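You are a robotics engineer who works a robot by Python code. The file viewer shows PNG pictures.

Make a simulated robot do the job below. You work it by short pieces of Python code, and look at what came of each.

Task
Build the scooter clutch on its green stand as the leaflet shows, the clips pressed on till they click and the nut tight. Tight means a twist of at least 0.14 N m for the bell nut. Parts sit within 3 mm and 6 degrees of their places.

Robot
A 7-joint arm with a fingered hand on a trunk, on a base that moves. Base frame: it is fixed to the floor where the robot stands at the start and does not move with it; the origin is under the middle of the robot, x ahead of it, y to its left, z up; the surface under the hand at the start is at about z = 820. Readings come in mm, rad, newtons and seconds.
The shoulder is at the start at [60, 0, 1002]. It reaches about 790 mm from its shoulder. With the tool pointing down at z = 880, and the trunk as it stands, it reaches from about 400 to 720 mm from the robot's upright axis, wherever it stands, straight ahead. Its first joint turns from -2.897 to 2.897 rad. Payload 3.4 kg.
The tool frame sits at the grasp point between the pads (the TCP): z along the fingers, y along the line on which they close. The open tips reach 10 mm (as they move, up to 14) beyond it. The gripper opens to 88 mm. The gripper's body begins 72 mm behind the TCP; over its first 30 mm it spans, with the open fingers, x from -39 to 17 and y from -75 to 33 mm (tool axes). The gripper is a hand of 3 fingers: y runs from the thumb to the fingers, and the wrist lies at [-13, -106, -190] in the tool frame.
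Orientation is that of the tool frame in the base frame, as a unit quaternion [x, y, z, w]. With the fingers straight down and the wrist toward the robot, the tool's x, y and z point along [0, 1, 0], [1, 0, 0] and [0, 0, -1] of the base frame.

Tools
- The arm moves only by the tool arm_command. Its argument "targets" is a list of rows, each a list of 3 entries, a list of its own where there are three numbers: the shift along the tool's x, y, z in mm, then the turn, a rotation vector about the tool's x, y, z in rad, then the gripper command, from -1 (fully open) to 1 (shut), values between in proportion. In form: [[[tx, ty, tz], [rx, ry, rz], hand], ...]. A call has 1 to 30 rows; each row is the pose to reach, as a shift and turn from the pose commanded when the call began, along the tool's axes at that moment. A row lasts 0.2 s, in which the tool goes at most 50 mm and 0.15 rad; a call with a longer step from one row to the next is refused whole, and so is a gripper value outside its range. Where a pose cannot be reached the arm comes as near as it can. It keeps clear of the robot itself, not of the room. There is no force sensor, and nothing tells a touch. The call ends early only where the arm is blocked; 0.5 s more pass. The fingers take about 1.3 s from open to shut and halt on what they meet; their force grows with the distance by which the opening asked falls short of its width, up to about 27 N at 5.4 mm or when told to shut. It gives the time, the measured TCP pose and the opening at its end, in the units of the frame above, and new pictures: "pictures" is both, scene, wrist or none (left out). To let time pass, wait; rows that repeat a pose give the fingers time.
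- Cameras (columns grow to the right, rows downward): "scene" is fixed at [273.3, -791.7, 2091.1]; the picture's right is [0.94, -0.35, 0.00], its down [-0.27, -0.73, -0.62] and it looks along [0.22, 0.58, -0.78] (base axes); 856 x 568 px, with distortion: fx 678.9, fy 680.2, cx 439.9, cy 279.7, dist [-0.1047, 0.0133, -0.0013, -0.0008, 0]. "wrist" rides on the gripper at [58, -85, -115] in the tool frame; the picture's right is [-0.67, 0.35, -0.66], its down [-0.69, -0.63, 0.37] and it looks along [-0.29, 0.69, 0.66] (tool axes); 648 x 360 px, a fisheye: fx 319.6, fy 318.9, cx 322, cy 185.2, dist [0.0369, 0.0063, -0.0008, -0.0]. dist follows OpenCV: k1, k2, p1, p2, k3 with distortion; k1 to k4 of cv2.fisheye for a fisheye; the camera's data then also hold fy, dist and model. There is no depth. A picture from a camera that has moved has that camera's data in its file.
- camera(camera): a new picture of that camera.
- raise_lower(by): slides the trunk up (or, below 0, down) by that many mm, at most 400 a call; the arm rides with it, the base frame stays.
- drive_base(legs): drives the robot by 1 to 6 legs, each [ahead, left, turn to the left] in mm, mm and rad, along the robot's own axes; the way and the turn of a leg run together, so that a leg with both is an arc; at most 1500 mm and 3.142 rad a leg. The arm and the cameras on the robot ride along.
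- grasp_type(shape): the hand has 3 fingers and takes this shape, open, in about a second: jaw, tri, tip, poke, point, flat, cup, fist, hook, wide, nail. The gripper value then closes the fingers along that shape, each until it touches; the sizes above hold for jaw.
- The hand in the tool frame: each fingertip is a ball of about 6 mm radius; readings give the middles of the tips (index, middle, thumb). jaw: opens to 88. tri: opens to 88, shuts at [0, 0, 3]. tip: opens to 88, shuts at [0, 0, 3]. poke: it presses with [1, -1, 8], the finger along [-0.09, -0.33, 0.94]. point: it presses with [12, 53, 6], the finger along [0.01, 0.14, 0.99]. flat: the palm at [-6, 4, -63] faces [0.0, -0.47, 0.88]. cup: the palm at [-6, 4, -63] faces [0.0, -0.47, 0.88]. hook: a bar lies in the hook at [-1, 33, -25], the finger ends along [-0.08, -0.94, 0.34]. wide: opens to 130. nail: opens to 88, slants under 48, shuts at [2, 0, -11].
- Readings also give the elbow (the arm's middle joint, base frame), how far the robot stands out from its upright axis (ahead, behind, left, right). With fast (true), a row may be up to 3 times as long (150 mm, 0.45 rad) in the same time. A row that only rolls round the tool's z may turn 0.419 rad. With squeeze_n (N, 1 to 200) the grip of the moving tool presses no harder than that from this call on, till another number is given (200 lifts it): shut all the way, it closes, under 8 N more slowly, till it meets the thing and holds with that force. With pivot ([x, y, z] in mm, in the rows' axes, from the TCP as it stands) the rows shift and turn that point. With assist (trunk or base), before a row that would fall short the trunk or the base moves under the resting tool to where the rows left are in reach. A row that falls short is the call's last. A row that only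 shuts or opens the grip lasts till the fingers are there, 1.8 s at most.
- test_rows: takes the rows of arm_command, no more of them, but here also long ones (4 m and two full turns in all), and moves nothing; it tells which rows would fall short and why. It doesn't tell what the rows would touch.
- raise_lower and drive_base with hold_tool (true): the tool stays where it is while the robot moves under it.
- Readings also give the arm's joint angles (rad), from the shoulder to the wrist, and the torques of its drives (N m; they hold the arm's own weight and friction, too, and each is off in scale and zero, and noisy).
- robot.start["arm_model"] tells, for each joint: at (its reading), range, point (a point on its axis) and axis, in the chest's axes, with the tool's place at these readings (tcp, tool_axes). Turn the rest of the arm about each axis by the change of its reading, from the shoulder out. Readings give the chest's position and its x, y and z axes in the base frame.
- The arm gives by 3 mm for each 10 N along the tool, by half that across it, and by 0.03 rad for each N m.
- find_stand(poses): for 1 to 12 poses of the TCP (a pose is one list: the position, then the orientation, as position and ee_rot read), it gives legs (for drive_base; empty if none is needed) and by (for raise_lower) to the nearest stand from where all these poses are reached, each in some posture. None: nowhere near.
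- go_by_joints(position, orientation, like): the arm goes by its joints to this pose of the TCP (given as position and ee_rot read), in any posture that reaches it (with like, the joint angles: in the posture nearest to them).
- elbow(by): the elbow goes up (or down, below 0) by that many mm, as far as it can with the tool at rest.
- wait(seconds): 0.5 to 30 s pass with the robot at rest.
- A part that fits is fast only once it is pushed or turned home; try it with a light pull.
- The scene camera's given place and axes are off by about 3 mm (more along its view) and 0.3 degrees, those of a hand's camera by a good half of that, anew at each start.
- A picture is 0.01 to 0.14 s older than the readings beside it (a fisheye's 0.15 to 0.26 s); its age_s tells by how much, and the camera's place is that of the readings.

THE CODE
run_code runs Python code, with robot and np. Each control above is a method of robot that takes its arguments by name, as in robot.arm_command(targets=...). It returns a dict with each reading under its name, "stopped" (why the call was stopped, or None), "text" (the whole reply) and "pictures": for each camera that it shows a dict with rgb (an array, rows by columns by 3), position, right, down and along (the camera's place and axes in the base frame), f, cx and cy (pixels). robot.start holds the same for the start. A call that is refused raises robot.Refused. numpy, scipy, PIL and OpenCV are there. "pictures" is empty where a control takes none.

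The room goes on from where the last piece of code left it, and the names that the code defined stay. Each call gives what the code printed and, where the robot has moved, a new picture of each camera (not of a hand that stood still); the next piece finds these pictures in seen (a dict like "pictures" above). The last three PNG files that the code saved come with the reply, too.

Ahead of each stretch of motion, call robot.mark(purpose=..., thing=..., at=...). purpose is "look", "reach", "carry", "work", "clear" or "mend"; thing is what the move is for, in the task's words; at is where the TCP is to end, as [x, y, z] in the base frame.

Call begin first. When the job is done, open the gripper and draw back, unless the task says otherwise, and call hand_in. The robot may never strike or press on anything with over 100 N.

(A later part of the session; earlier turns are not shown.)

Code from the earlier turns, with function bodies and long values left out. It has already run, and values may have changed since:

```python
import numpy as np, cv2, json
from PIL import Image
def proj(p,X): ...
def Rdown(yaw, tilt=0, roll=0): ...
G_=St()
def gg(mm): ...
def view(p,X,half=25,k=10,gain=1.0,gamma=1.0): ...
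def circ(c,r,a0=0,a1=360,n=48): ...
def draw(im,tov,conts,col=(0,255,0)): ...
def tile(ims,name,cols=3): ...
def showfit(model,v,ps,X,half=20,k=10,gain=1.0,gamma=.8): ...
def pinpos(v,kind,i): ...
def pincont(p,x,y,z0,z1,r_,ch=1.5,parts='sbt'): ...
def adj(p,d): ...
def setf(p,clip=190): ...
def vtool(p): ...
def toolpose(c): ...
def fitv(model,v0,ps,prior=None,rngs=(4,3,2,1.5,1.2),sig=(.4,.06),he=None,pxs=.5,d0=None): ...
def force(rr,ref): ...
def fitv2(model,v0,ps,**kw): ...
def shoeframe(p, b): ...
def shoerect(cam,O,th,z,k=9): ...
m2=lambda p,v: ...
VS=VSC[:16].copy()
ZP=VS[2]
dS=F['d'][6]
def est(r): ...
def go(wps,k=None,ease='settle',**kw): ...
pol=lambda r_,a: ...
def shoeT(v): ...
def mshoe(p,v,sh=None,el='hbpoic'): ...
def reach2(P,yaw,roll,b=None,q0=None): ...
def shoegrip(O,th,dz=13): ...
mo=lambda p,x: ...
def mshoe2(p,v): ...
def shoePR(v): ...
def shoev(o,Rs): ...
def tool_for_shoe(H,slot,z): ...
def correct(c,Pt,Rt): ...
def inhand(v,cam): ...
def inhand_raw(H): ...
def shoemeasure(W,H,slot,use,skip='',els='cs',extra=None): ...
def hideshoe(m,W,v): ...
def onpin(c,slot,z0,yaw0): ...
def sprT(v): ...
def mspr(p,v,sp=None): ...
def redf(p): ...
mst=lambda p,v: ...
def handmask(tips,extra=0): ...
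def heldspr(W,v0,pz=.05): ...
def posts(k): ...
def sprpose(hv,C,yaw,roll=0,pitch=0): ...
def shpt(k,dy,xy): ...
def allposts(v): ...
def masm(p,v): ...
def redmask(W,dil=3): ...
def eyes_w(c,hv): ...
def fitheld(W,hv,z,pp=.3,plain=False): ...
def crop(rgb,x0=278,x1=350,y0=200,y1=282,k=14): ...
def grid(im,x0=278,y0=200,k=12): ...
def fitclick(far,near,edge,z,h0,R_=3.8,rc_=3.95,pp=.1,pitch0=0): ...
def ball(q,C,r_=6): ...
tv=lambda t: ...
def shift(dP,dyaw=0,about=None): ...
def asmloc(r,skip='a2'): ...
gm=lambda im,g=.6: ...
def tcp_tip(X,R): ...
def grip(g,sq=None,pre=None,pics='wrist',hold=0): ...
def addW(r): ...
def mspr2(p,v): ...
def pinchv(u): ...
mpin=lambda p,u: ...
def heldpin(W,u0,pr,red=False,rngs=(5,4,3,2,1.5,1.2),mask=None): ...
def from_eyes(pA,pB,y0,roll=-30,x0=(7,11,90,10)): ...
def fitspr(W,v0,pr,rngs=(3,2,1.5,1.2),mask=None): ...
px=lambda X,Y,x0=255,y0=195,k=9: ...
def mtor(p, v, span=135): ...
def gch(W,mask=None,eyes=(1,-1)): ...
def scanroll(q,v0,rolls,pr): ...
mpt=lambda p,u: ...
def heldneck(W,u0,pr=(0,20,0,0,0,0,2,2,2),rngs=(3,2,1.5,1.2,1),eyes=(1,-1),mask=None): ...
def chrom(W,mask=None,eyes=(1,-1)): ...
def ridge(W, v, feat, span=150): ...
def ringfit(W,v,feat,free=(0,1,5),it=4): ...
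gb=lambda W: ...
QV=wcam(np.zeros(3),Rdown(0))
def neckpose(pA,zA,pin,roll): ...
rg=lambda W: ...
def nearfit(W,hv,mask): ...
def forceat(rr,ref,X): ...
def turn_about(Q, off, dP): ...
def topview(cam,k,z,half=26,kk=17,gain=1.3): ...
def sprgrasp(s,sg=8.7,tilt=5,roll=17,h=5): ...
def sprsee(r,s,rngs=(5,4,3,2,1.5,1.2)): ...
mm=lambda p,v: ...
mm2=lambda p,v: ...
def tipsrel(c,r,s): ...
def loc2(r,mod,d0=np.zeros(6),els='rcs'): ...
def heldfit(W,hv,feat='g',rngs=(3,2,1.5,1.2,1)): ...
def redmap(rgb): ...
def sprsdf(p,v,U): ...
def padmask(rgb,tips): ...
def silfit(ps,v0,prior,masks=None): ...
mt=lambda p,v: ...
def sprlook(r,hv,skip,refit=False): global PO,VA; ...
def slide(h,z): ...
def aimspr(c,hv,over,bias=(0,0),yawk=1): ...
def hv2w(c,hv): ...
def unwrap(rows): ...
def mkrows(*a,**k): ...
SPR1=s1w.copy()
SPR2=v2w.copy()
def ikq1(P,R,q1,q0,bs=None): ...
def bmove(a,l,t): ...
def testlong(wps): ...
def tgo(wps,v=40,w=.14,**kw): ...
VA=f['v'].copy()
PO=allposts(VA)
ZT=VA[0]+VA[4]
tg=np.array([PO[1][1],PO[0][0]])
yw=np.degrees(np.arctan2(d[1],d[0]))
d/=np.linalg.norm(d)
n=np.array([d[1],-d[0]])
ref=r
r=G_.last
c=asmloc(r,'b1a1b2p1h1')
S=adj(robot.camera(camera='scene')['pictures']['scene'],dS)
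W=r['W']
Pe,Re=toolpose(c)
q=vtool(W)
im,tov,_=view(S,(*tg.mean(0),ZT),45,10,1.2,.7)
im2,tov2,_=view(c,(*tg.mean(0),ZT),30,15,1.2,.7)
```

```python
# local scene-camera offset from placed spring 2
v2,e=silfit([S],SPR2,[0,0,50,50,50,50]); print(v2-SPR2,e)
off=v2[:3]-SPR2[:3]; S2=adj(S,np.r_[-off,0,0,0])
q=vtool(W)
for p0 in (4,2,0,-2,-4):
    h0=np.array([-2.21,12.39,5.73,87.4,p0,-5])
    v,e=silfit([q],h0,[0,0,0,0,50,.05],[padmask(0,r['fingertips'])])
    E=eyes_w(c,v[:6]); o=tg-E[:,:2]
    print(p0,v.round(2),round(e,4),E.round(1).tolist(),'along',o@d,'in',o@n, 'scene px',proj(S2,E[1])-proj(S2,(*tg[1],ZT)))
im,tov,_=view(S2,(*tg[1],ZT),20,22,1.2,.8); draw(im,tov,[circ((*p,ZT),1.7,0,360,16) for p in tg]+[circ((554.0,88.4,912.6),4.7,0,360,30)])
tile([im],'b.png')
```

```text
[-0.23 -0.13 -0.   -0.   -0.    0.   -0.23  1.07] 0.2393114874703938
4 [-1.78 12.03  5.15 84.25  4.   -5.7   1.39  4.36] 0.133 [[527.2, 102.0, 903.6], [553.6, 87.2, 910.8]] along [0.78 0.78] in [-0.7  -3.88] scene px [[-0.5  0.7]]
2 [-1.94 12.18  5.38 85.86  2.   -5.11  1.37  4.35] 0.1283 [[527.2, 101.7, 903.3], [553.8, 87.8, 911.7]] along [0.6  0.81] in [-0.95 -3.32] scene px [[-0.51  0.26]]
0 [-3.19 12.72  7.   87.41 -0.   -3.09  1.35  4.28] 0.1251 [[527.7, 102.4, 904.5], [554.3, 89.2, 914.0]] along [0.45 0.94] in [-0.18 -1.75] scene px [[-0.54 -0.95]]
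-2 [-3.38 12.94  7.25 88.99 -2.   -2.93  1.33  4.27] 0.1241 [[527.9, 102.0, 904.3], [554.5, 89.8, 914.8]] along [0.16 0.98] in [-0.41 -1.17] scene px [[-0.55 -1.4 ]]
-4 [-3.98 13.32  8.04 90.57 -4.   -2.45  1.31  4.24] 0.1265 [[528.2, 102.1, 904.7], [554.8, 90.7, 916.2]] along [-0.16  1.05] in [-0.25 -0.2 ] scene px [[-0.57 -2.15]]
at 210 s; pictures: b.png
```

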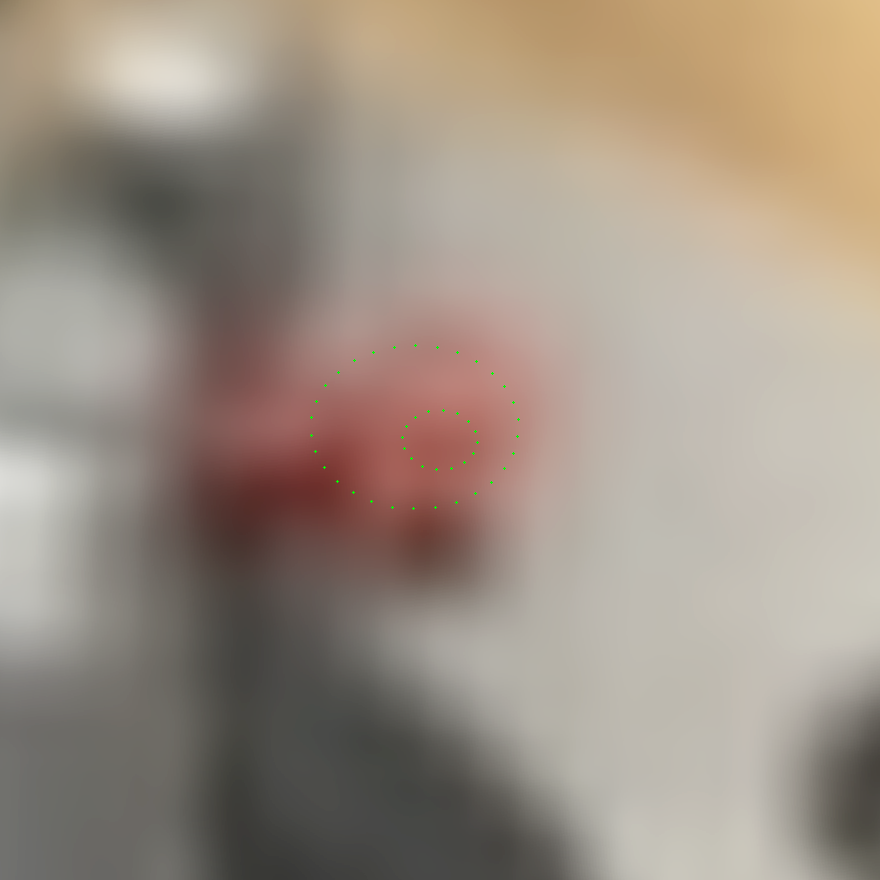

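```python
hv=np.array([-2.6,12.5,6.3,87.4,0,-4.])
ab=G_.P+(np.r_[tg[0],904]-Pe)
Pn,Rn=shift([0,0,.3],4.5,ab)
robot.mark(purpose='carry',thing='third red spring',at=Pn.round(1).tolist())
r=tgo([(Pn,Rn,1)],v=10,w=.06,pics='both')
W=r['W']; c=asmloc(r,'b1a1b2p1h1'); q=vtool(W); S2=adj(r['S'],np.r_[-off,0,0,0])
for p0 in (4,2,0,-2,-4):
    h0=np.array([-2.21,12.39,5.73,87.4,p0,-5])
    v,e=silfit([q],h0,[0,0,0,0,50,.05],[padmask(0,r['fingertips'])])
    E=eyes_w(c,v[:6]); o=tg-E[:,:2]
    print(p0,v.round(2),round(e,4),E.round(1).tolist(),'along',o@d,'in',o@n, 'scene px',proj(S2,E[1])-proj(S2,(*tg[1],ZT)))
im,tov,_=view(S2,(*tg[1],ZT),20,22,1.2,.8); draw(im,tov,[circ((*p,ZT),1.7,0,360,16) for p in tg])
im2,tov2,_=view(c,(*tg.mean(0),ZT),30,15,1.2,.7); draw(im2,tov2,[circ((*p,ZT),1.7,0,360,16) for p in tg]+[np.c_[np.tile(tg[1],(12,1)),np.linspace(ZT,ZT+11,12)]])
tile([im,im2],'b.png'); print(force(r,ref))
```

```text
t 211.7 aim [530.08  96.8  898.1 ] est-aim [ 1.57  1.04 -0.74] rerr [ 0.01 -0.22  0.39] gap 2.9 None
   tips [[2.6, 6.0, -10.4], [-7.1, -3.7, -44.6], [2.9, -10.2, -11.4]] q [-1.215, 0.833, -1.016, 1.511, 0.126, 1.515, 2.602] tau [-0.6, -11.28, -6.0, -2.84, -0.34, 0.08, 0.02]
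loc [-0.07 -0.36 -0.48 -0.15 -0.09  0.04] [0.32] [531.84  97.11 896.99]
4 [-2.65 12.74  5.02 91.02  4.   -3.43  1.22  4.13] 0.1733 [[528.2, 100.5, 902.1], [557.1, 91.6, 909.5]] along [-0.73 -0.67] in [-1.67  1.5 ] scene px [[ 0.34 -0.83]]
2 [-2.96 12.98  5.43 92.54  2.   -3.26  1.2   4.11] 0.1757 [[528.4, 100.4, 902.0], [557.2, 92.3, 910.5]] along [-0.99 -0.56] in [-1.74  2.17] scene px [[ 0.29 -1.36]]
0 [-3.55 13.33  6.22 94.03  0.   -2.78  1.18  4.08] 0.1803 [[528.7, 100.5, 902.3], [557.4, 93.2, 911.9]] along [-1.24 -0.38] in [-1.55  3.09] scene px [[ 0.22 -2.08]]
-2 [-3.67 13.55  6.37 95.56 -2.   -3.04  1.17  4.06] 0.1858 [[529.0, 100.1, 902.0], [557.5, 93.7, 912.7]] along [-1.65 -0.29] in [-1.79  3.59] scene px [[ 0.19 -2.47]]
-4 [-3.32 13.66  5.89 97.08 -4.   -3.91  1.17  4.06] 0.1923 [[529.2, 99.2, 901.1], [557.6, 93.7, 912.7]] along [-2.2 -0.3] in [-2.46  3.64] scene px [[ 0.2  -2.51]]
[-0.05  0.26  0.56]
at 212 s; pictures: scene, wrist, b.png
```

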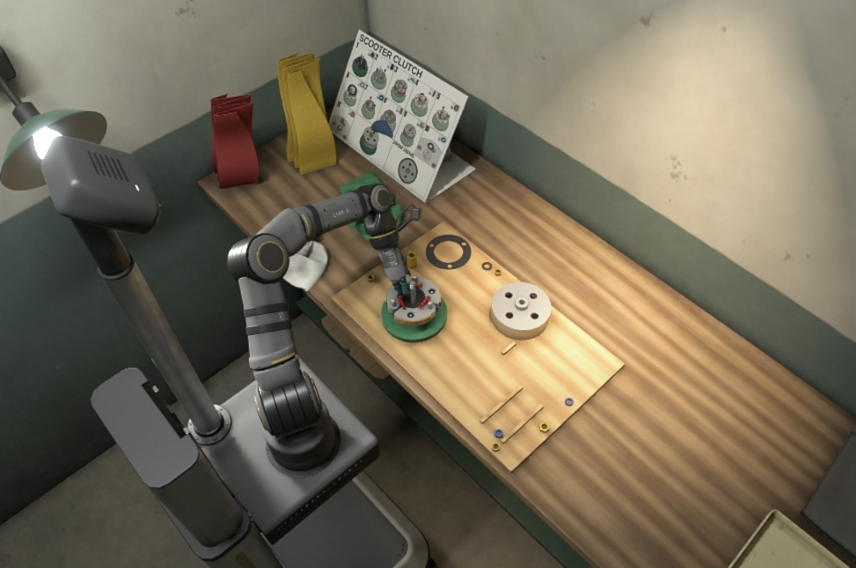

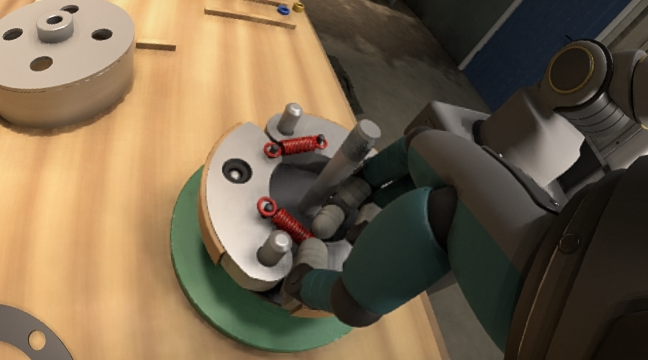

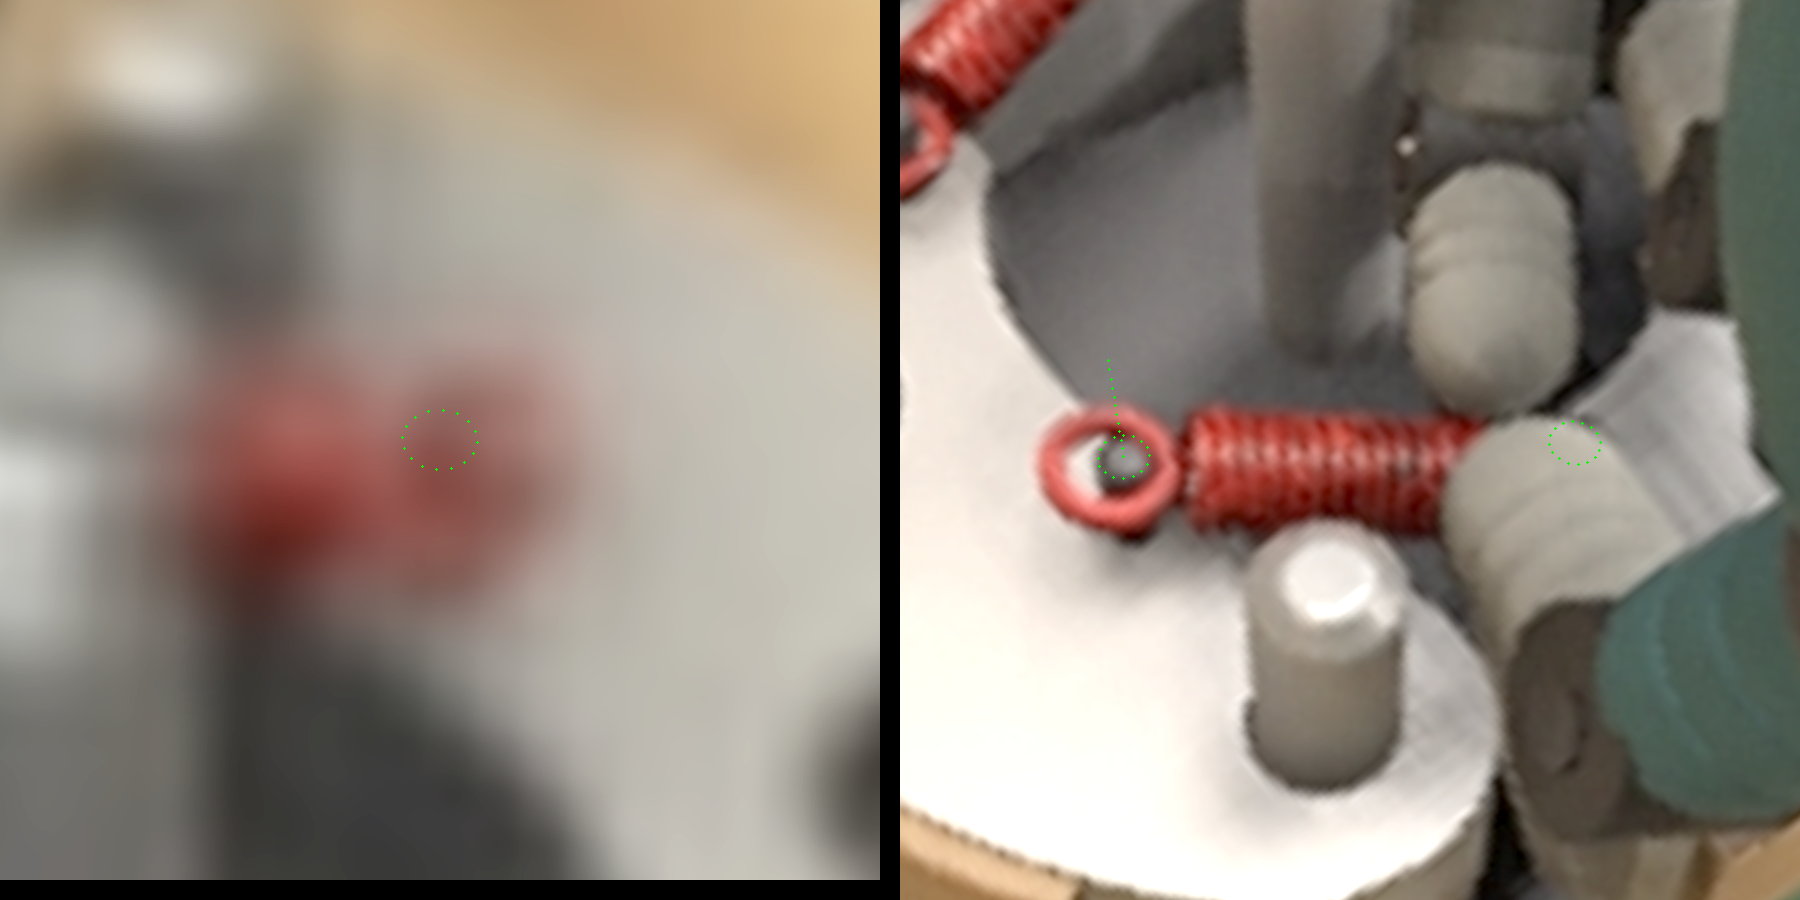

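```python
for p0 in (6,8,10,12,14):
    h0=np.array([-2.21,12.39,4.5,89,p0,-5])
    v,e=silfit([q],h0,[0,0,0,0,50,.05],[padmask(0,r['fingertips'])])
    E=eyes_w(c,v[:6]); o=tg-E[:,:2]
    print(p0,v.round(2),round(e,4),E.round(1).tolist(),'along',o@d,'in',o@n, 'scene px',proj(S2,E[1])-proj(S2,(*tg[1],ZT)))
Pe,Re=toolpose(c); print((Pe+np.array(r['fingertips'])@Re.T).round(1), gg(14), gg(12))
```

```text
6 [-1.94 12.41  4.07 89.54  6.   -4.2   1.24  4.17] 0.1722 [[528.0, 100.3, 901.6], [556.8, 90.6, 907.9]] along [-0.62 -0.88] in [-1.97  0.47] scene px [[ 0.42 -0.02]]
8 [-1.52 12.2   3.51 88.05  8.   -4.72  1.26  4.2 ] 0.1732 [[527.8, 100.3, 901.5], [556.7, 89.8, 906.8]] along [-0.5  -1.02] in [-2.   -0.29] scene px [[0.47 0.58]]
10 [-1.5  12.15  3.48 86.52 10.   -4.77  1.29  4.2 ] 0.1763 [[527.9, 100.7, 902.0], [556.6, 89.4, 906.2]] along [-0.36 -1.08] in [-1.64 -0.69] scene px [[0.49 0.89]]
12 [-1.19 12.05  3.06 84.96 12.   -5.44  1.31  4.22] 0.1794 [[527.9, 100.8, 902.1], [556.4, 88.8, 905.1]] along [-0.35 -1.21] in [-1.55 -1.35] scene px [[0.54 1.41]]
14 [-1.36 12.14  3.24 83.17 14.   -5.66  1.31  4.22] 0.1817 [[528.1, 101.4, 902.9], [556.4, 88.5, 904.8]] along [-0.32 -1.27] in [-0.96 -1.63] scene px [[0.57 1.62]]
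[[529.2  91.2 907.4]
 [513.  105.2 937.4]
 [534.1 106.6 909.1]] 0.6818181818181819 0.7272727272727273
at 212 s; pictures: none, as the robot has not moved
```

```python
robot.mark(purpose='clear',thing='third red spring',at=G_.P.round(1).tolist())
r=grip(gg(14),pics='both',hold=1)
W=r['W']; c=asmloc(r,'b1a1b2p1h1'); cF=c
im2,tov2,_=view(c,(*tg.mean(0),ZT),30,15,1.2,.7); draw(im2,tov2,[circ((*p,ZT),1.7,0,360,16) for p in tg])
v0=np.r_[tg.mean(0),904.3,yw,0,0]
v,e=silfit([c],v0,[0,0,0,0,0,.05],[handmask(r['fingertips'],2)]); print(v,e)
tile([im2]+showfit(mt,v,[c],v[:3],24,18,1.3,.6),'b.png'); Pe,Re=toolpose(c); print((Pe+np.array(r['fingertips'])@Re.T).round(1))
```

```text
t 213.0 gap 13.8 tips [[1.7, 12.9, -10.5], [-7.1, -3.7, -44.6], [2.5, -13.6, -12.3]] None
loc [-0.13 -0.58 -0.39 -0.1  -0.1   0.15] [0.34] [531.64  96.71 896.64]
[542.63  95.94 905.39 -17.31 -13.91   2.58   1.2    4.2 ] 0.18247993786517686
[[526.1  84.5 906.6]
 [512.8 104.8 937. ]
 [534.3 109.6 909.7]]
at 213 s; pictures: scene, wrist, b.png
```

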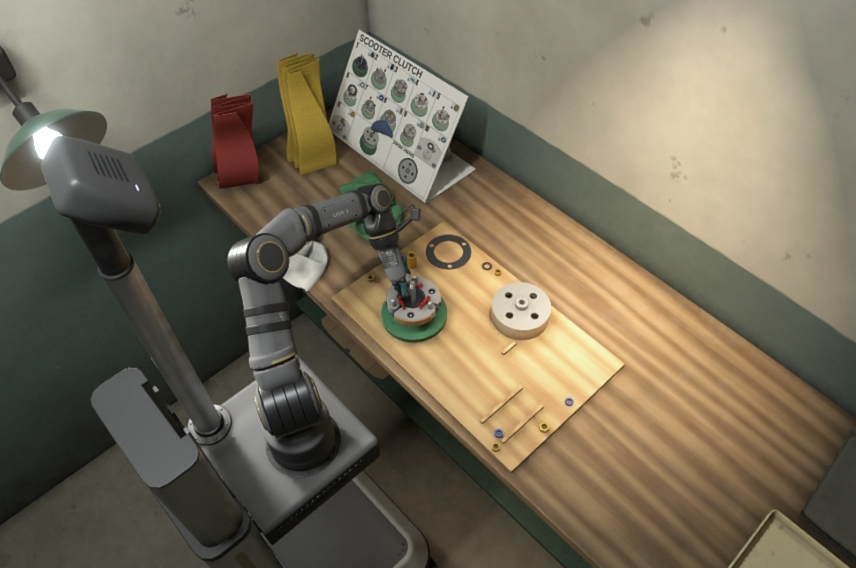

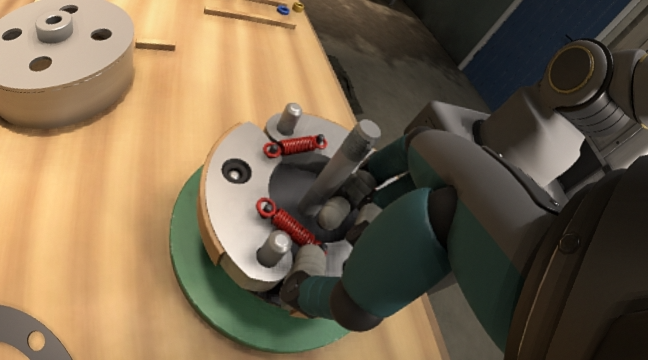

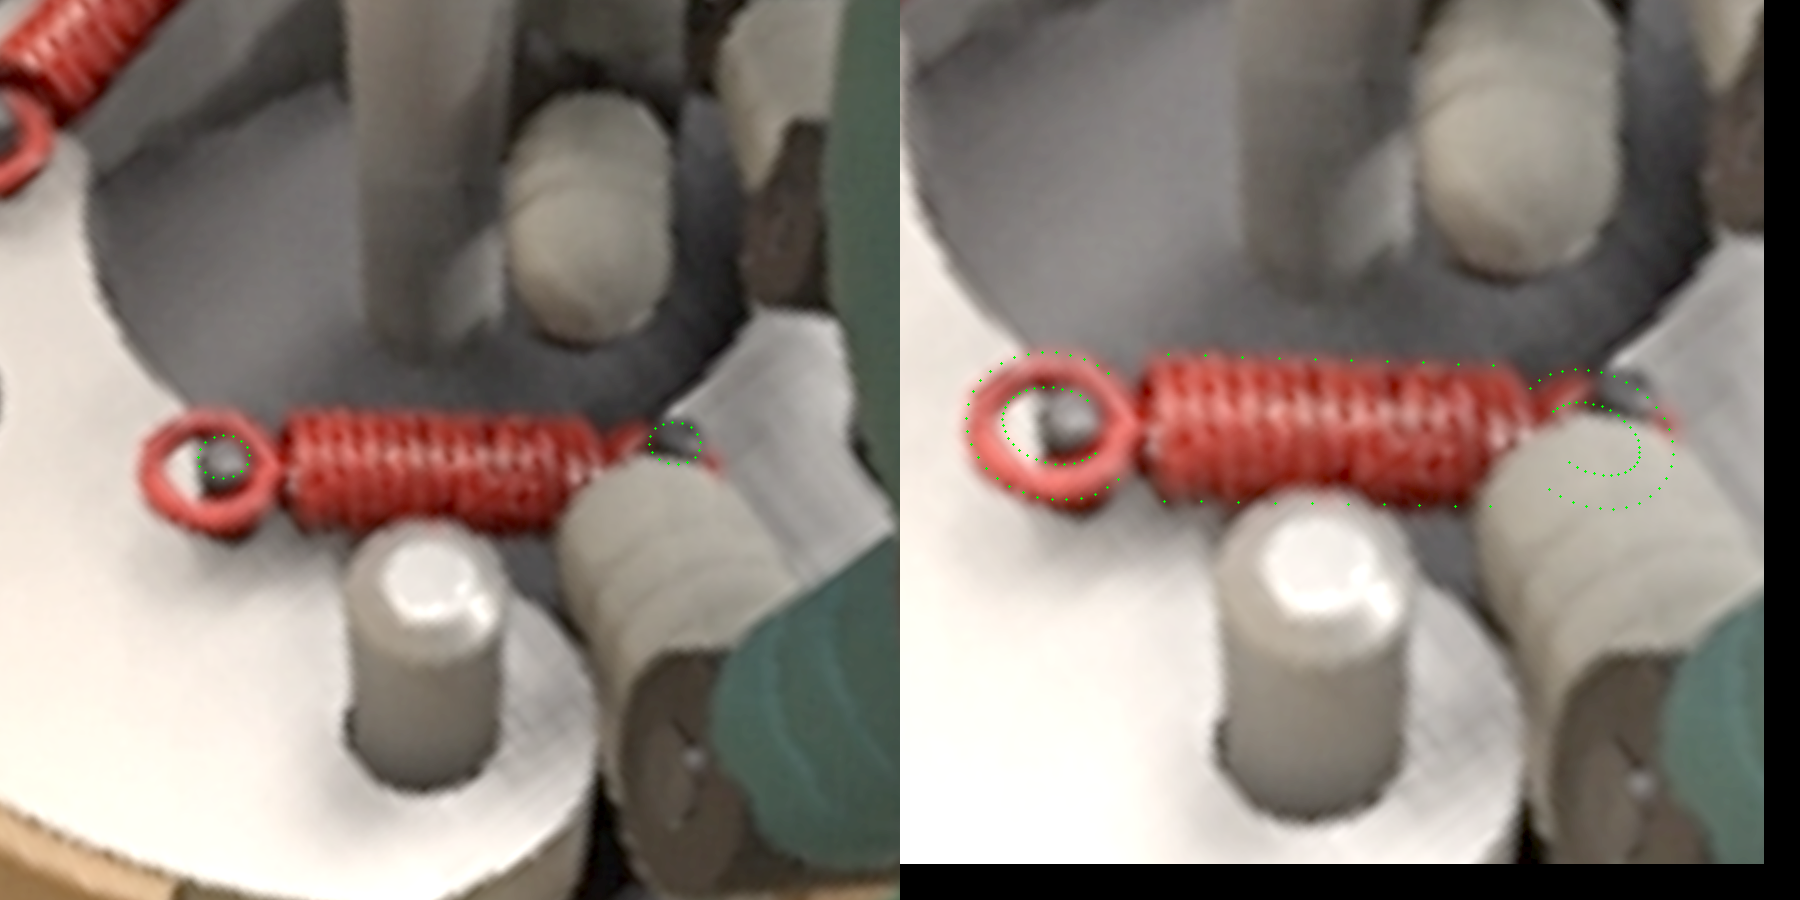

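```python
Pn=G_.P+np.array([0,0,24.])
robot.mark(purpose='clear',thing='third red spring',at=Pn.round(1).tolist())
r=tgo([(G_.P+[0,0,8],G_.R,G_.g,25),(Pn,G_.R,G_.g,60)],pics='both')
W=r['W']; c=asmloc(r,'b1a1b2p1h1'); cG=c
im2,tov2,_=view(c,(*tg.mean(0),ZT),30,15,1.2,.7); draw(im2,tov2,[circ((*p,ZT),1.7,0,360,16) for p in tg])
v,e=silfit([c],v0,[0,0,0,0,0,.05],[handmask(r['fingertips'],2)]); print(v,e)
tile([im2]+showfit(mt,v,[c],v[:3],24,18,1.3,.6),'b.png'); Pe,Re=toolpose(c); print((Pe+np.array(r['fingertips'])@Re.T).round(1))
```

```text
t 214.0 aim [530.71  97.22 921.81] est-aim [-0.3   1.09 -1.25] rerr [ 0.02 -0.26 -0.  ] gap 14.9 None
   tips [[1.7, 12.9, -10.5], [-7.6, -3.0, -41.5], [2.5, -13.6, -12.3]] q [-1.223, 0.798, -1.038, 1.485, 0.101, 1.567, 2.592] tau [-0.33, -10.61, -5.88, -3.39, -0.37, 0.07, -0.01]
loc [ 0.74 -0.12 -0.21 -0.02  0.04  0.15] [0.27] [531.24  98.03 920.39]
[542.86  97.22 907.57 -26.2    0.62   4.15   1.32   4.34] 0.1418769304648377
[[525.7  85.8 930.3]
 [512.7 105.4 957.7]
 [533.9 110.9 933.5]]
at 214 s; pictures: scene, wrist, b.png
```

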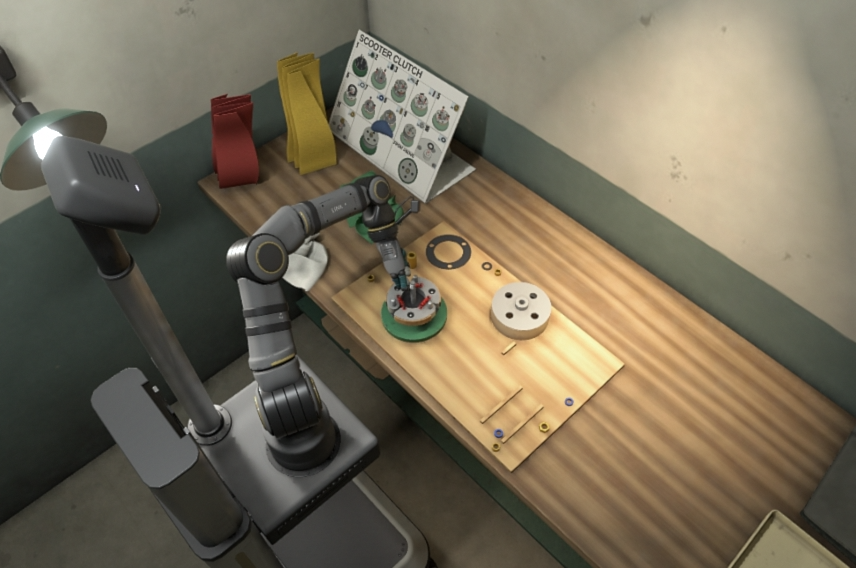

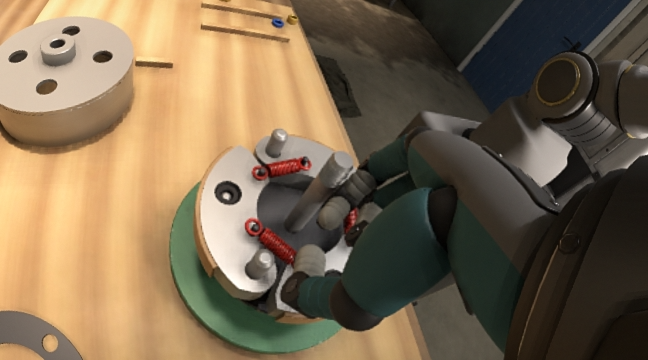

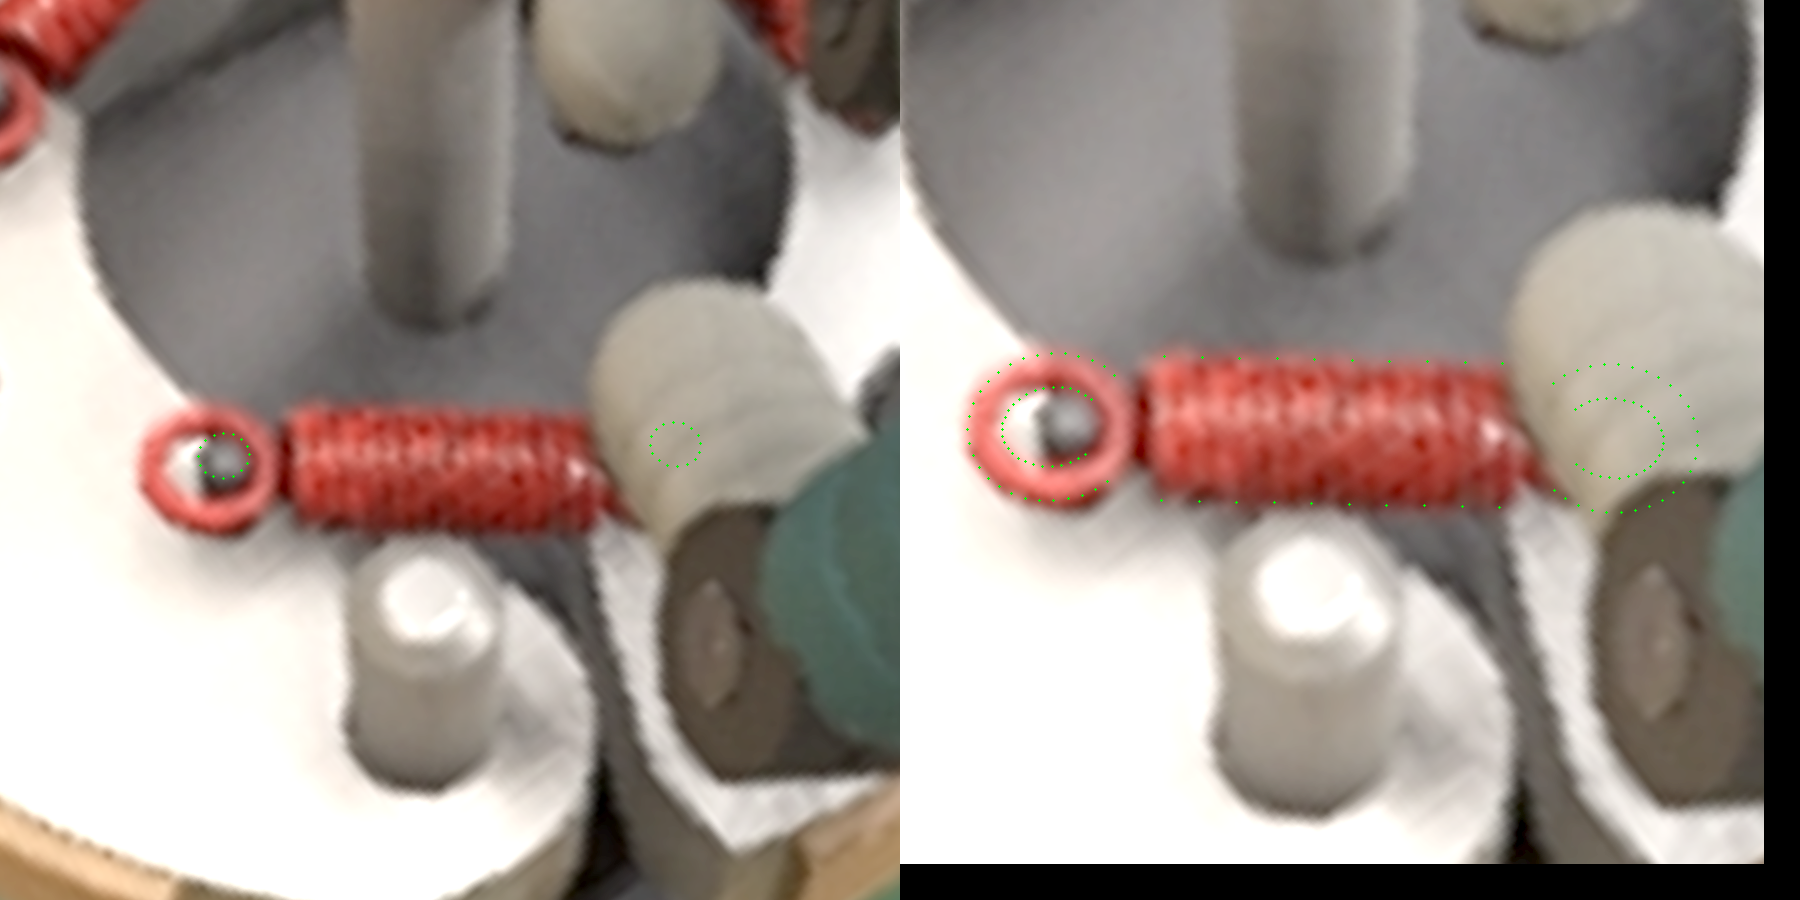

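```python
mF=handmask([[1.7, 12.9, -10.5], [-7.1, -3.7, -44.6], [2.5, -13.6, -12.3]],2); mG=handmask(r['fingertips'],2)
for st in ([542.63,95.94,905.39,-17.3,-13.9,2],[542.7,96.5,905.5,-22,-7,2]):
    v,e=silfit([cF,cG],np.array(st),[0,0,0,0,0,.05],[mF,mG]); print(v,e); T,_=sprT(v); print(T([[-15.57,0,0],[15.57,0,0]]))
print(VA, PO)
ims=[]
for cam,k in ((cG,0),(cF,0),(cG,2)):
    ims.append(topview(cam,k,900,kk=12))
tile(ims,'b.png')
for nm in ['c1','c2','cA','cB','cC','cD','cE']: print(nm,globals()[nm]['position'])
```

```text
[542.56  95.88 905.14 -18.92 -12.14   2.53   1.25   4.32] 0.17299534851405607
[[528.16 100.82 901.87]
 [556.96  90.95 908.41]]
[542.56  95.88 905.14 -18.92 -12.14   2.53   1.25   4.32] 0.17295590143122588
[[528.16 100.82 901.87]
 [556.96  90.95 908.41]]
[899.9   -0.83  -0.54   1.69   8.5    1.63  34.02 -24.22  34.11 -89.25  -0.24  -0.16   0.5    0.02  -0.07  -0.18] [[array([555.86,  90.48]), array([560.3 ,  54.13])], [array([499.03,  80.19]), array([528.17, 102.36])], [array([536.22,  34.52]), array([501.92,  47.34])]]
c1 [ 433.07   77.12 1033.53]
c2 [ 450.11  128.02 1039.97]
cA [ 577.19  -16.02 1033.96]
cB [ 577.87  -16.93 1032.59]
cC [ 547.64  -57.68 1079.11]
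cD [ 585.35  160.63 1034.32]
cE [ 576.11  162.72 1109.98]
at 214 s; pictures: b.png
```

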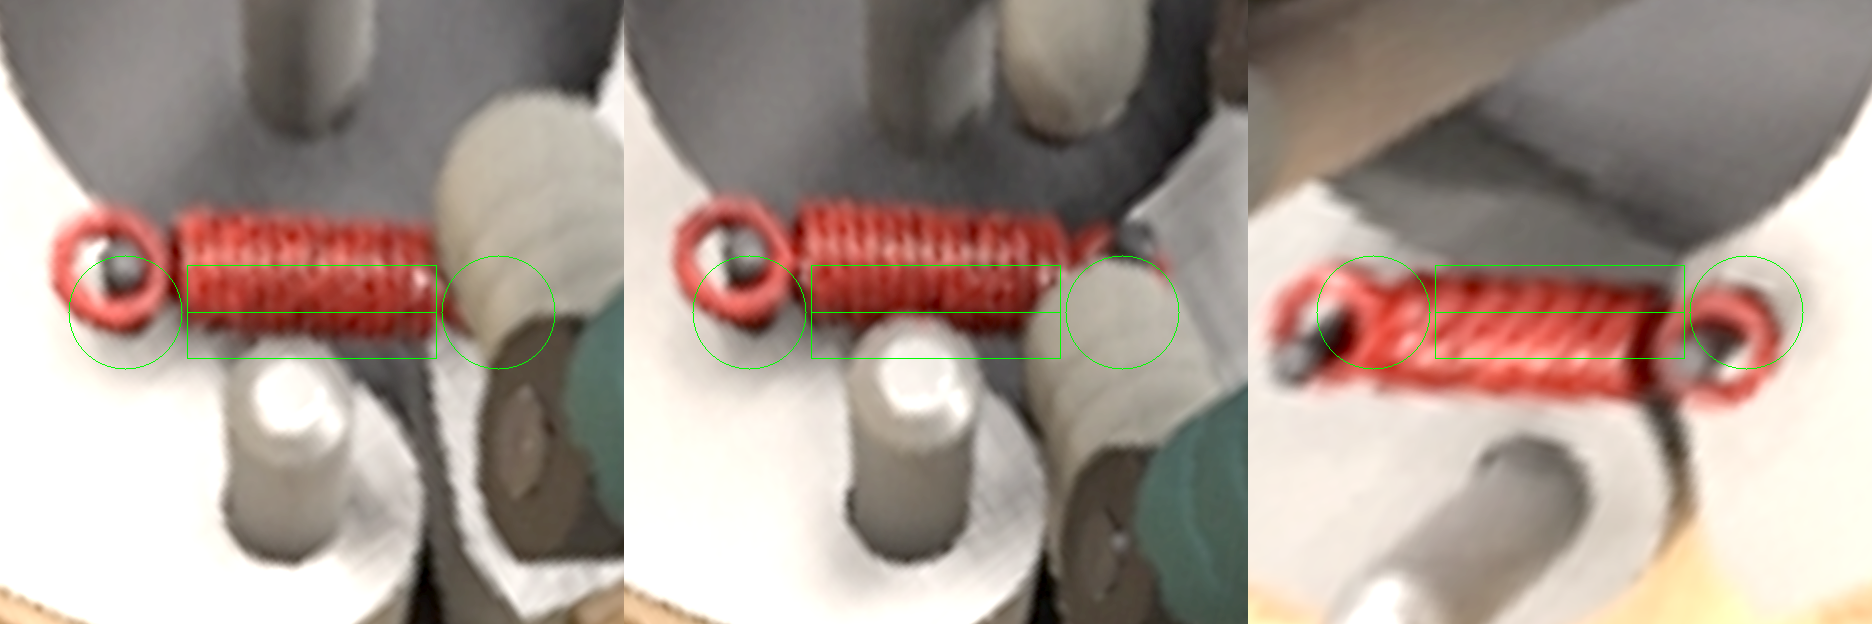

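```python
SPR0=v.copy()
Pn=np.array([562,90,968.]); Rn=Rdown(-85)
robot.mark(purpose='mend',thing='third red spring',at=Pn.tolist())
r=tgo([(np.r_[G_.P[:2],954],G_.R,G_.g,100),(Pn,Rn,G_.g,100)],w=.14,pics='wrist')
cH=asmloc(r,'')
rr=robot.grasp_type(shape='poke'); print(rr['fingertips'],rr['finger_gap'],rr['position'],r['position']); G_.last=rr; G_.g=-1
p=robot.camera(camera='wrist')['pictures']['wrist']
Image.fromarray(cv2.resize(p['rgb'],None,fx=2.5,fy=2.5,interpolation=cv2.INTER_CUBIC)).save('a.png')
tile([topview(cH,0,904.3,kk=12),topview(cH,1,904.3,kk=12),topview(cH,2,904.3,kk=12)],'b.png')
```

```text
t 215.7 aim [562.  90. 968.] est-aim [-0.05  0.11 -1.36] rerr [-0.12  0.11 -0.07] gap 14.9 None
   tips [[1.7, 12.9, -10.5], [-6.3, -3.7, -39.8], [2.7, -13.3, -12.0]] q [-1.011, 0.726, -0.939, 1.297, -0.01, 1.67, 2.007] tau [-0.7, -12.2, -5.26, -3.79, -0.43, 0.01, -0.06]
loc [ 0.19  0.1  -0.5  -0.07 -0.12 -0.11] [0.37] [562.21  90.17 966.15]
[[1.3, 1.4, 2.3], [-7.8, -3.6, -37.4], [10.2, 1.9, -32.1]] 0.0 [562.3, 89.7, 966.5] [562.2, 89.8, 966.5]
at 217 s; pictures: scene, wrist, a.png, b.png
```

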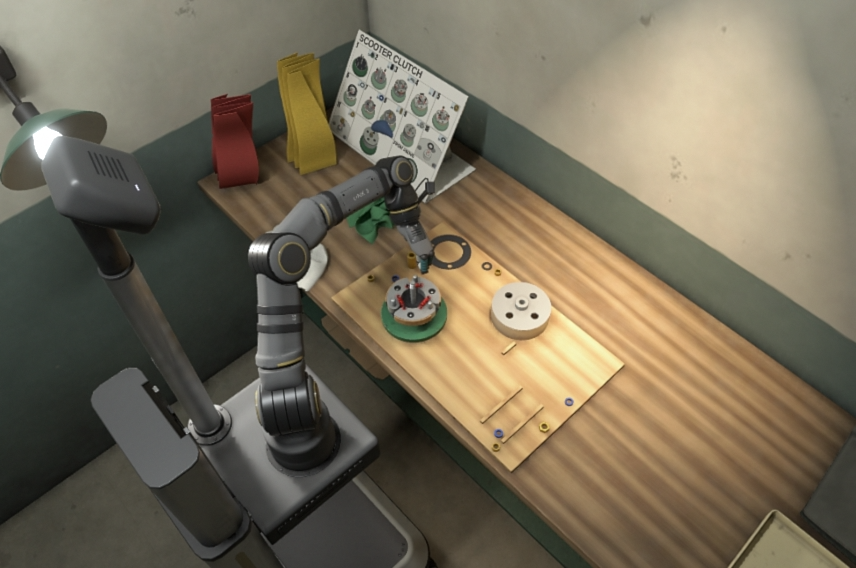

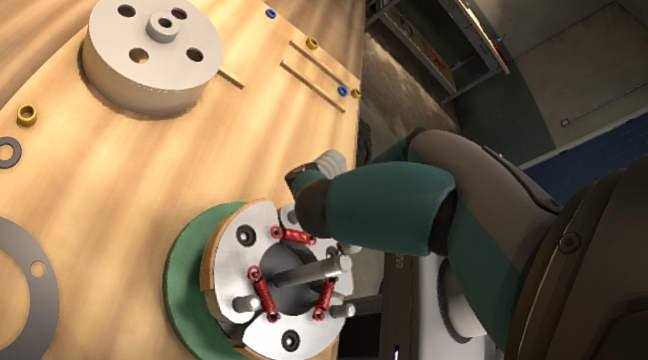

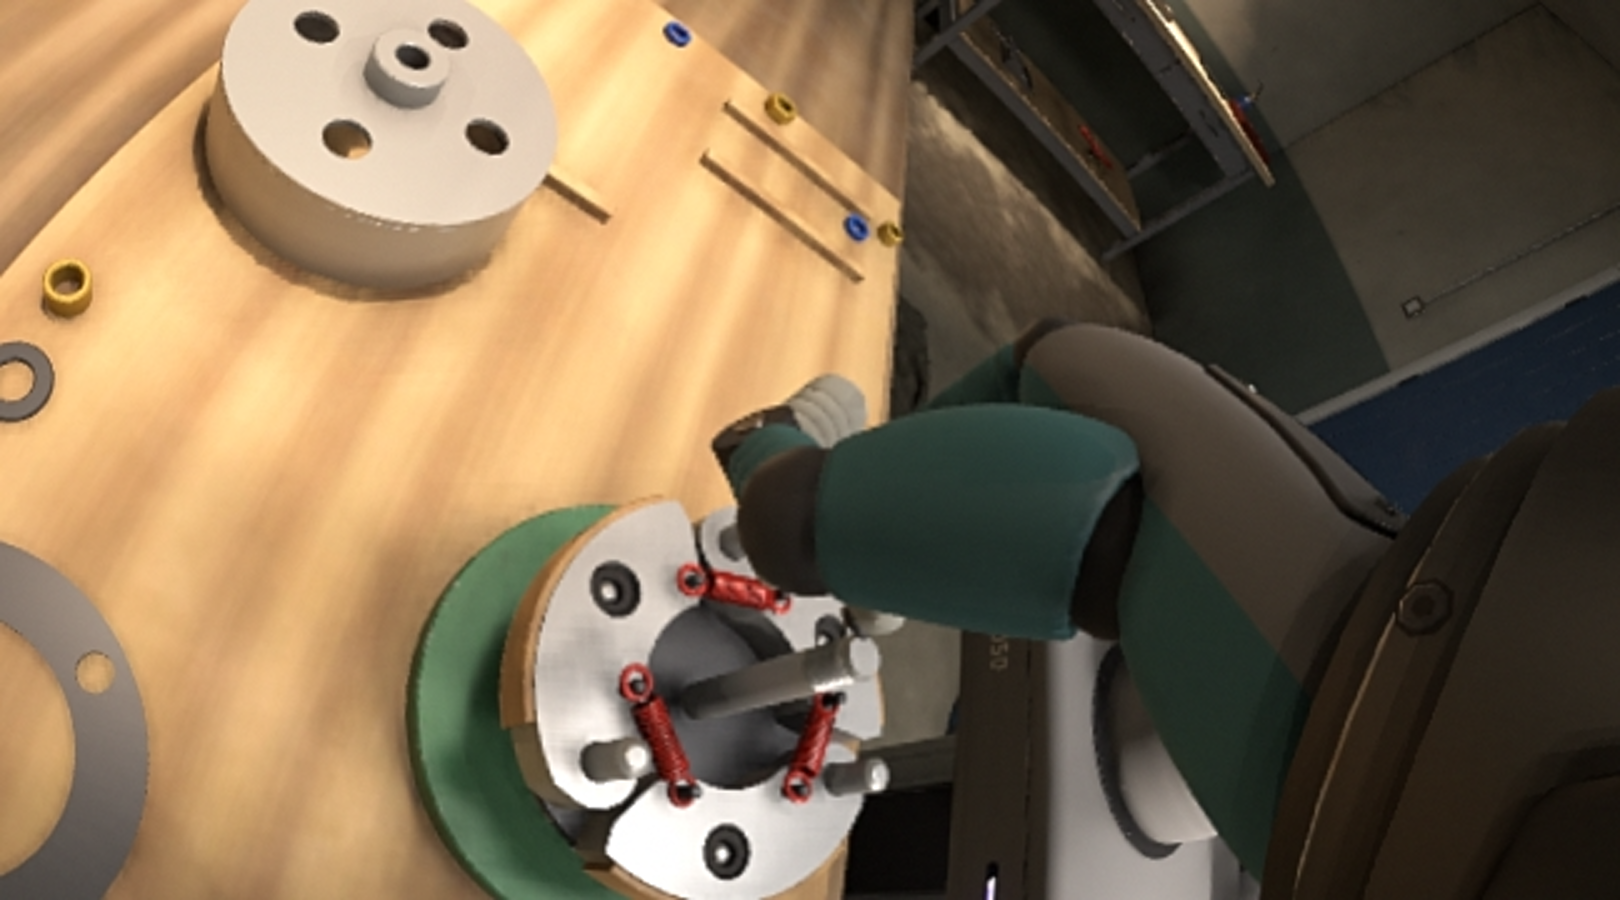

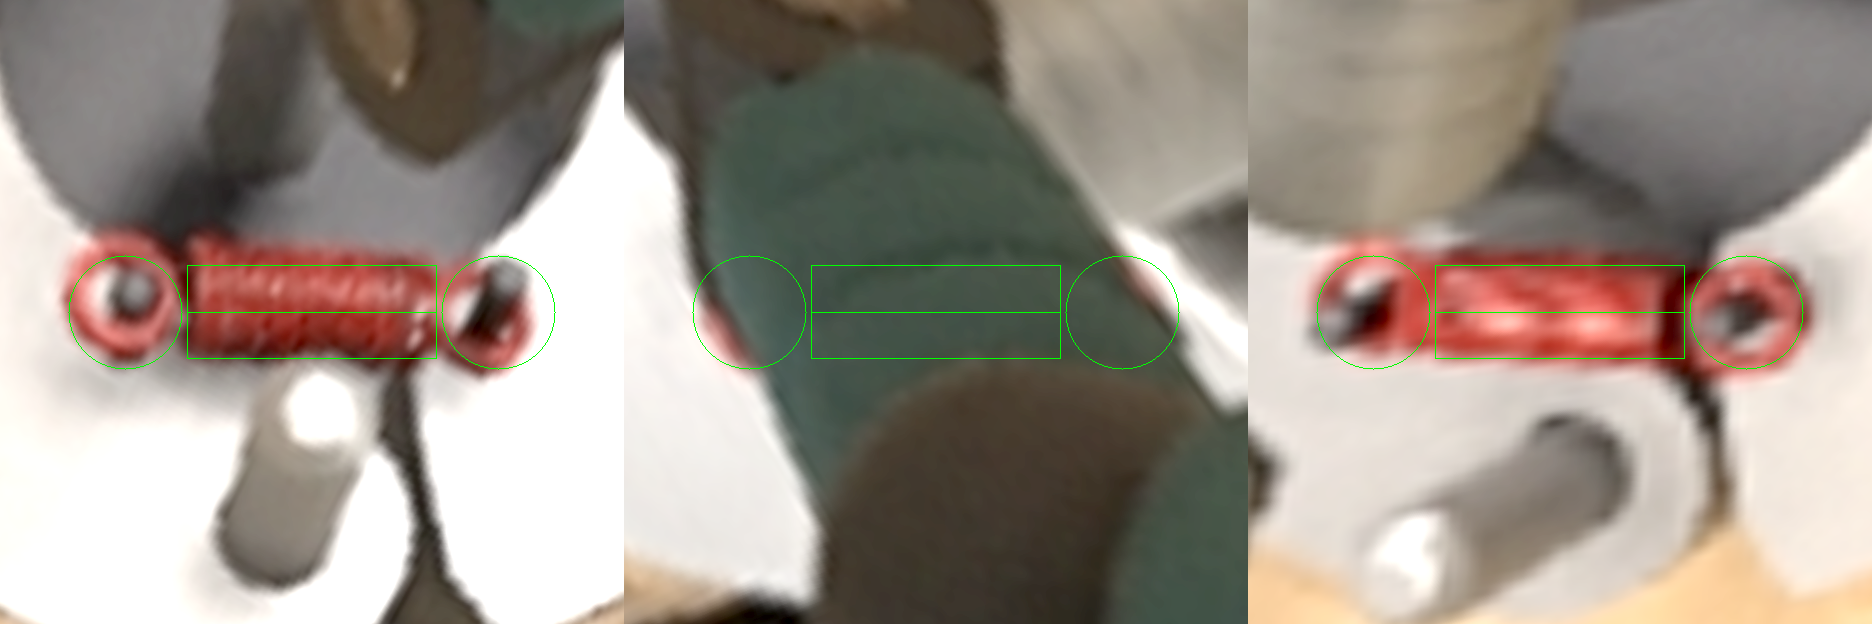

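```python
def hmask_poke():
    m=np.zeros((360,648),np.uint8)
    cv2.fillPoly(m,[np.array([[280,175],[330,145],[360,150],[410,125],[648,125],[648,360],[470,360],[455,262],[365,258],[335,255],[330,242],[300,236],[290,205]],np.int32)],1); return m
PM=hmask_poke()
cI=dict(cH); cI['rgb']=p['rgb']; setf(cI,200); cI['hmask']=PM; cI['mask']=PM|redmask(cI,5); cI['skip']='p2'
f=fitv(masm,VA,[cI],prior=[50,.3,.3,.3,50,50,50,50,50,50,3,3,3,3,3,3],sig=(1,.1),rngs=(3,2,1.5,1.2)); print(f['v'],f['d'],f['med']); cI=f['cams'][0]; print(allposts(f['v']))
v,e=silfit([cF,cG,cI],SPR0,[0,0,0,0,0,.05],[mF,mG,PM]); print(v,e); T,_=sprT(v); print(T([[-15.57,0,0],[15.57,0,0]])); SPR0=v
ims=showfit(mt,SPR0,[cI],SPR0[:3],24,13,1.3,.6)+showfit(mt,SPR1,[cI],SPR1[:3],24,13,1.3,.6)+showfit(mt,SPR2,[cI],SPR2[:3],24,13,1.3,.6)
tile(ims,'b.png'); T,_=sprT(SPR1); print(T([[-15.57,0,0],[15.57,0,0]]))
print(proj(QV,tv(np.array([1.3,1.4,2.3]))),proj(QV,tv(np.array([-7.8,-3.6,-37.4]))))
```

```text
[899.9   -0.5   -0.47   1.55   8.5    1.63  34.02 -24.22  34.11 -89.25  -0.32  -0.02   0.22  -0.2   -0.25  -0.25] [[ 0.68 -0.34 -0.45  0.01  0.08  0.09]] [0.26]
[[array([555.89,  90.65]), array([560.55,  54.33])], [array([498.73,  79.99]), array([527.85, 102.2 ])], [array([536.05,  34.5 ]), array([501.78,  47.41])]]
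[542.5   95.63 904.64 -19.19 -12.01   3.04   1.29   4.33] 0.18462927686880795
[[528.12 100.64 901.4 ]
 [556.89  90.63 907.88]]
[[501.79  48.78 901.21]
 [499.91  79.51 905.87]]
[[303.75 241.03]] [[375.02 239.83]]
at 217 s; pictures: b.png
```

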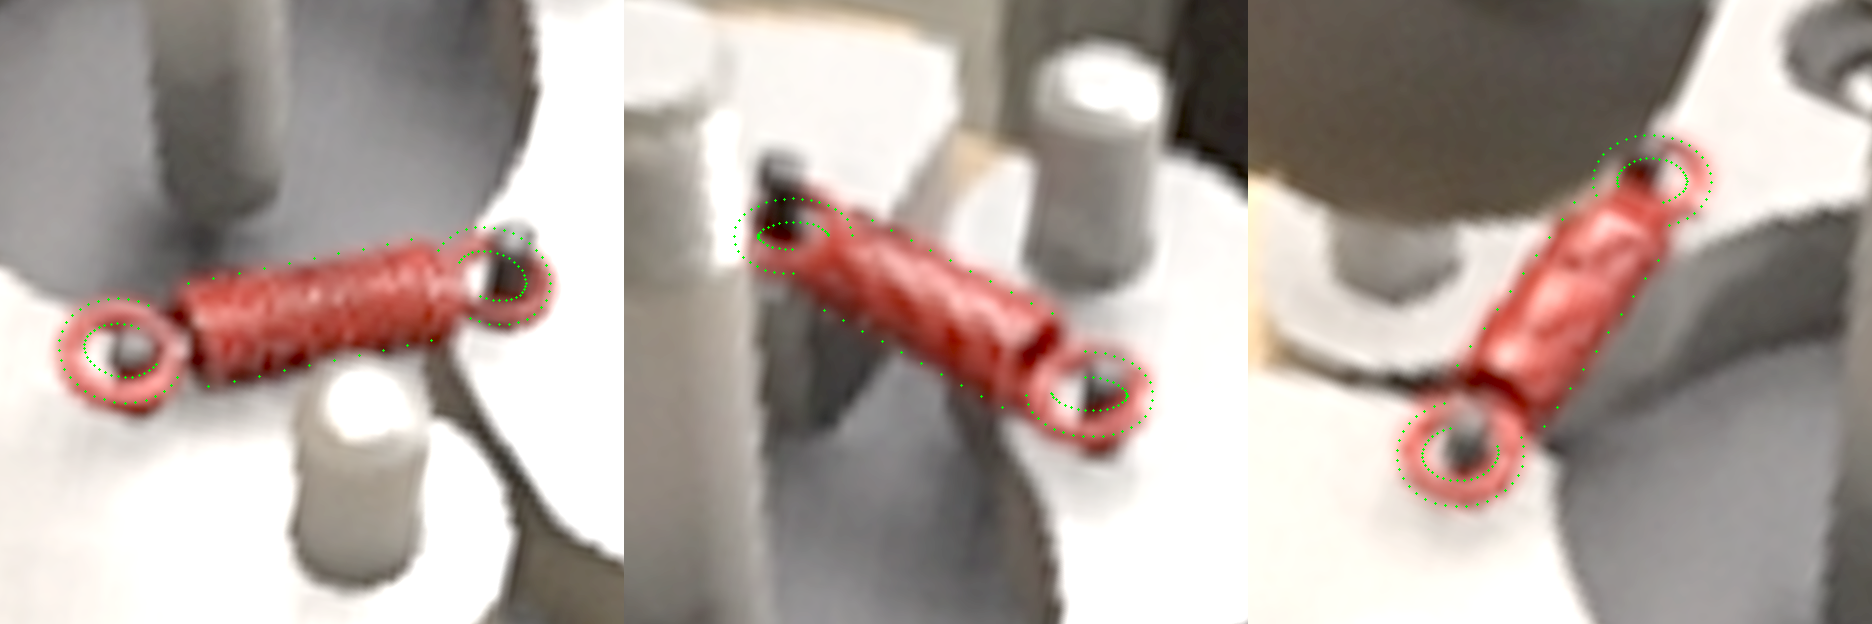

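```python
PK=np.array([1.3,1.4,2.3])
a0=np.array([555.87,90.55]); d0_=np.array([.935,-.355])
Rn=Rdown(-85)
X=np.r_[a0+9.2*d0_,920.5]
Pn=X-Rn@PK
robot.mark(purpose='mend',thing='third red spring',at=Pn.round(1).tolist())
r=tgo([(Pn+[0,0,12],Rn,-1,90),(Pn,Rn,-1,40)],pics='both')
Image.fromarray(cv2.resize(r['W']['rgb'],None,fx=2.5,fy=2.5,interpolation=cv2.INTER_CUBIC)).save('a.png')
```

```text
t 218.1 aim [563.05  88.57 922.8 ] est-aim [ 0.16 -2.15 -0.41] rerr [-0.11 -0.   -0.07] gap 0.0 None
   tips [[1.5, 0.5, 2.4], [-7.7, -3.3, -39.9], [4.7, -1.6, -33.2]] q [-1.011, 0.768, -0.911, 1.388, 0.016, 1.555, 2.044] tau [-0.09, -12.06, -5.49, -3.72, -0.39, 0.01, -0.07]
at 218 s; pictures: scene, wrist, a.png
```

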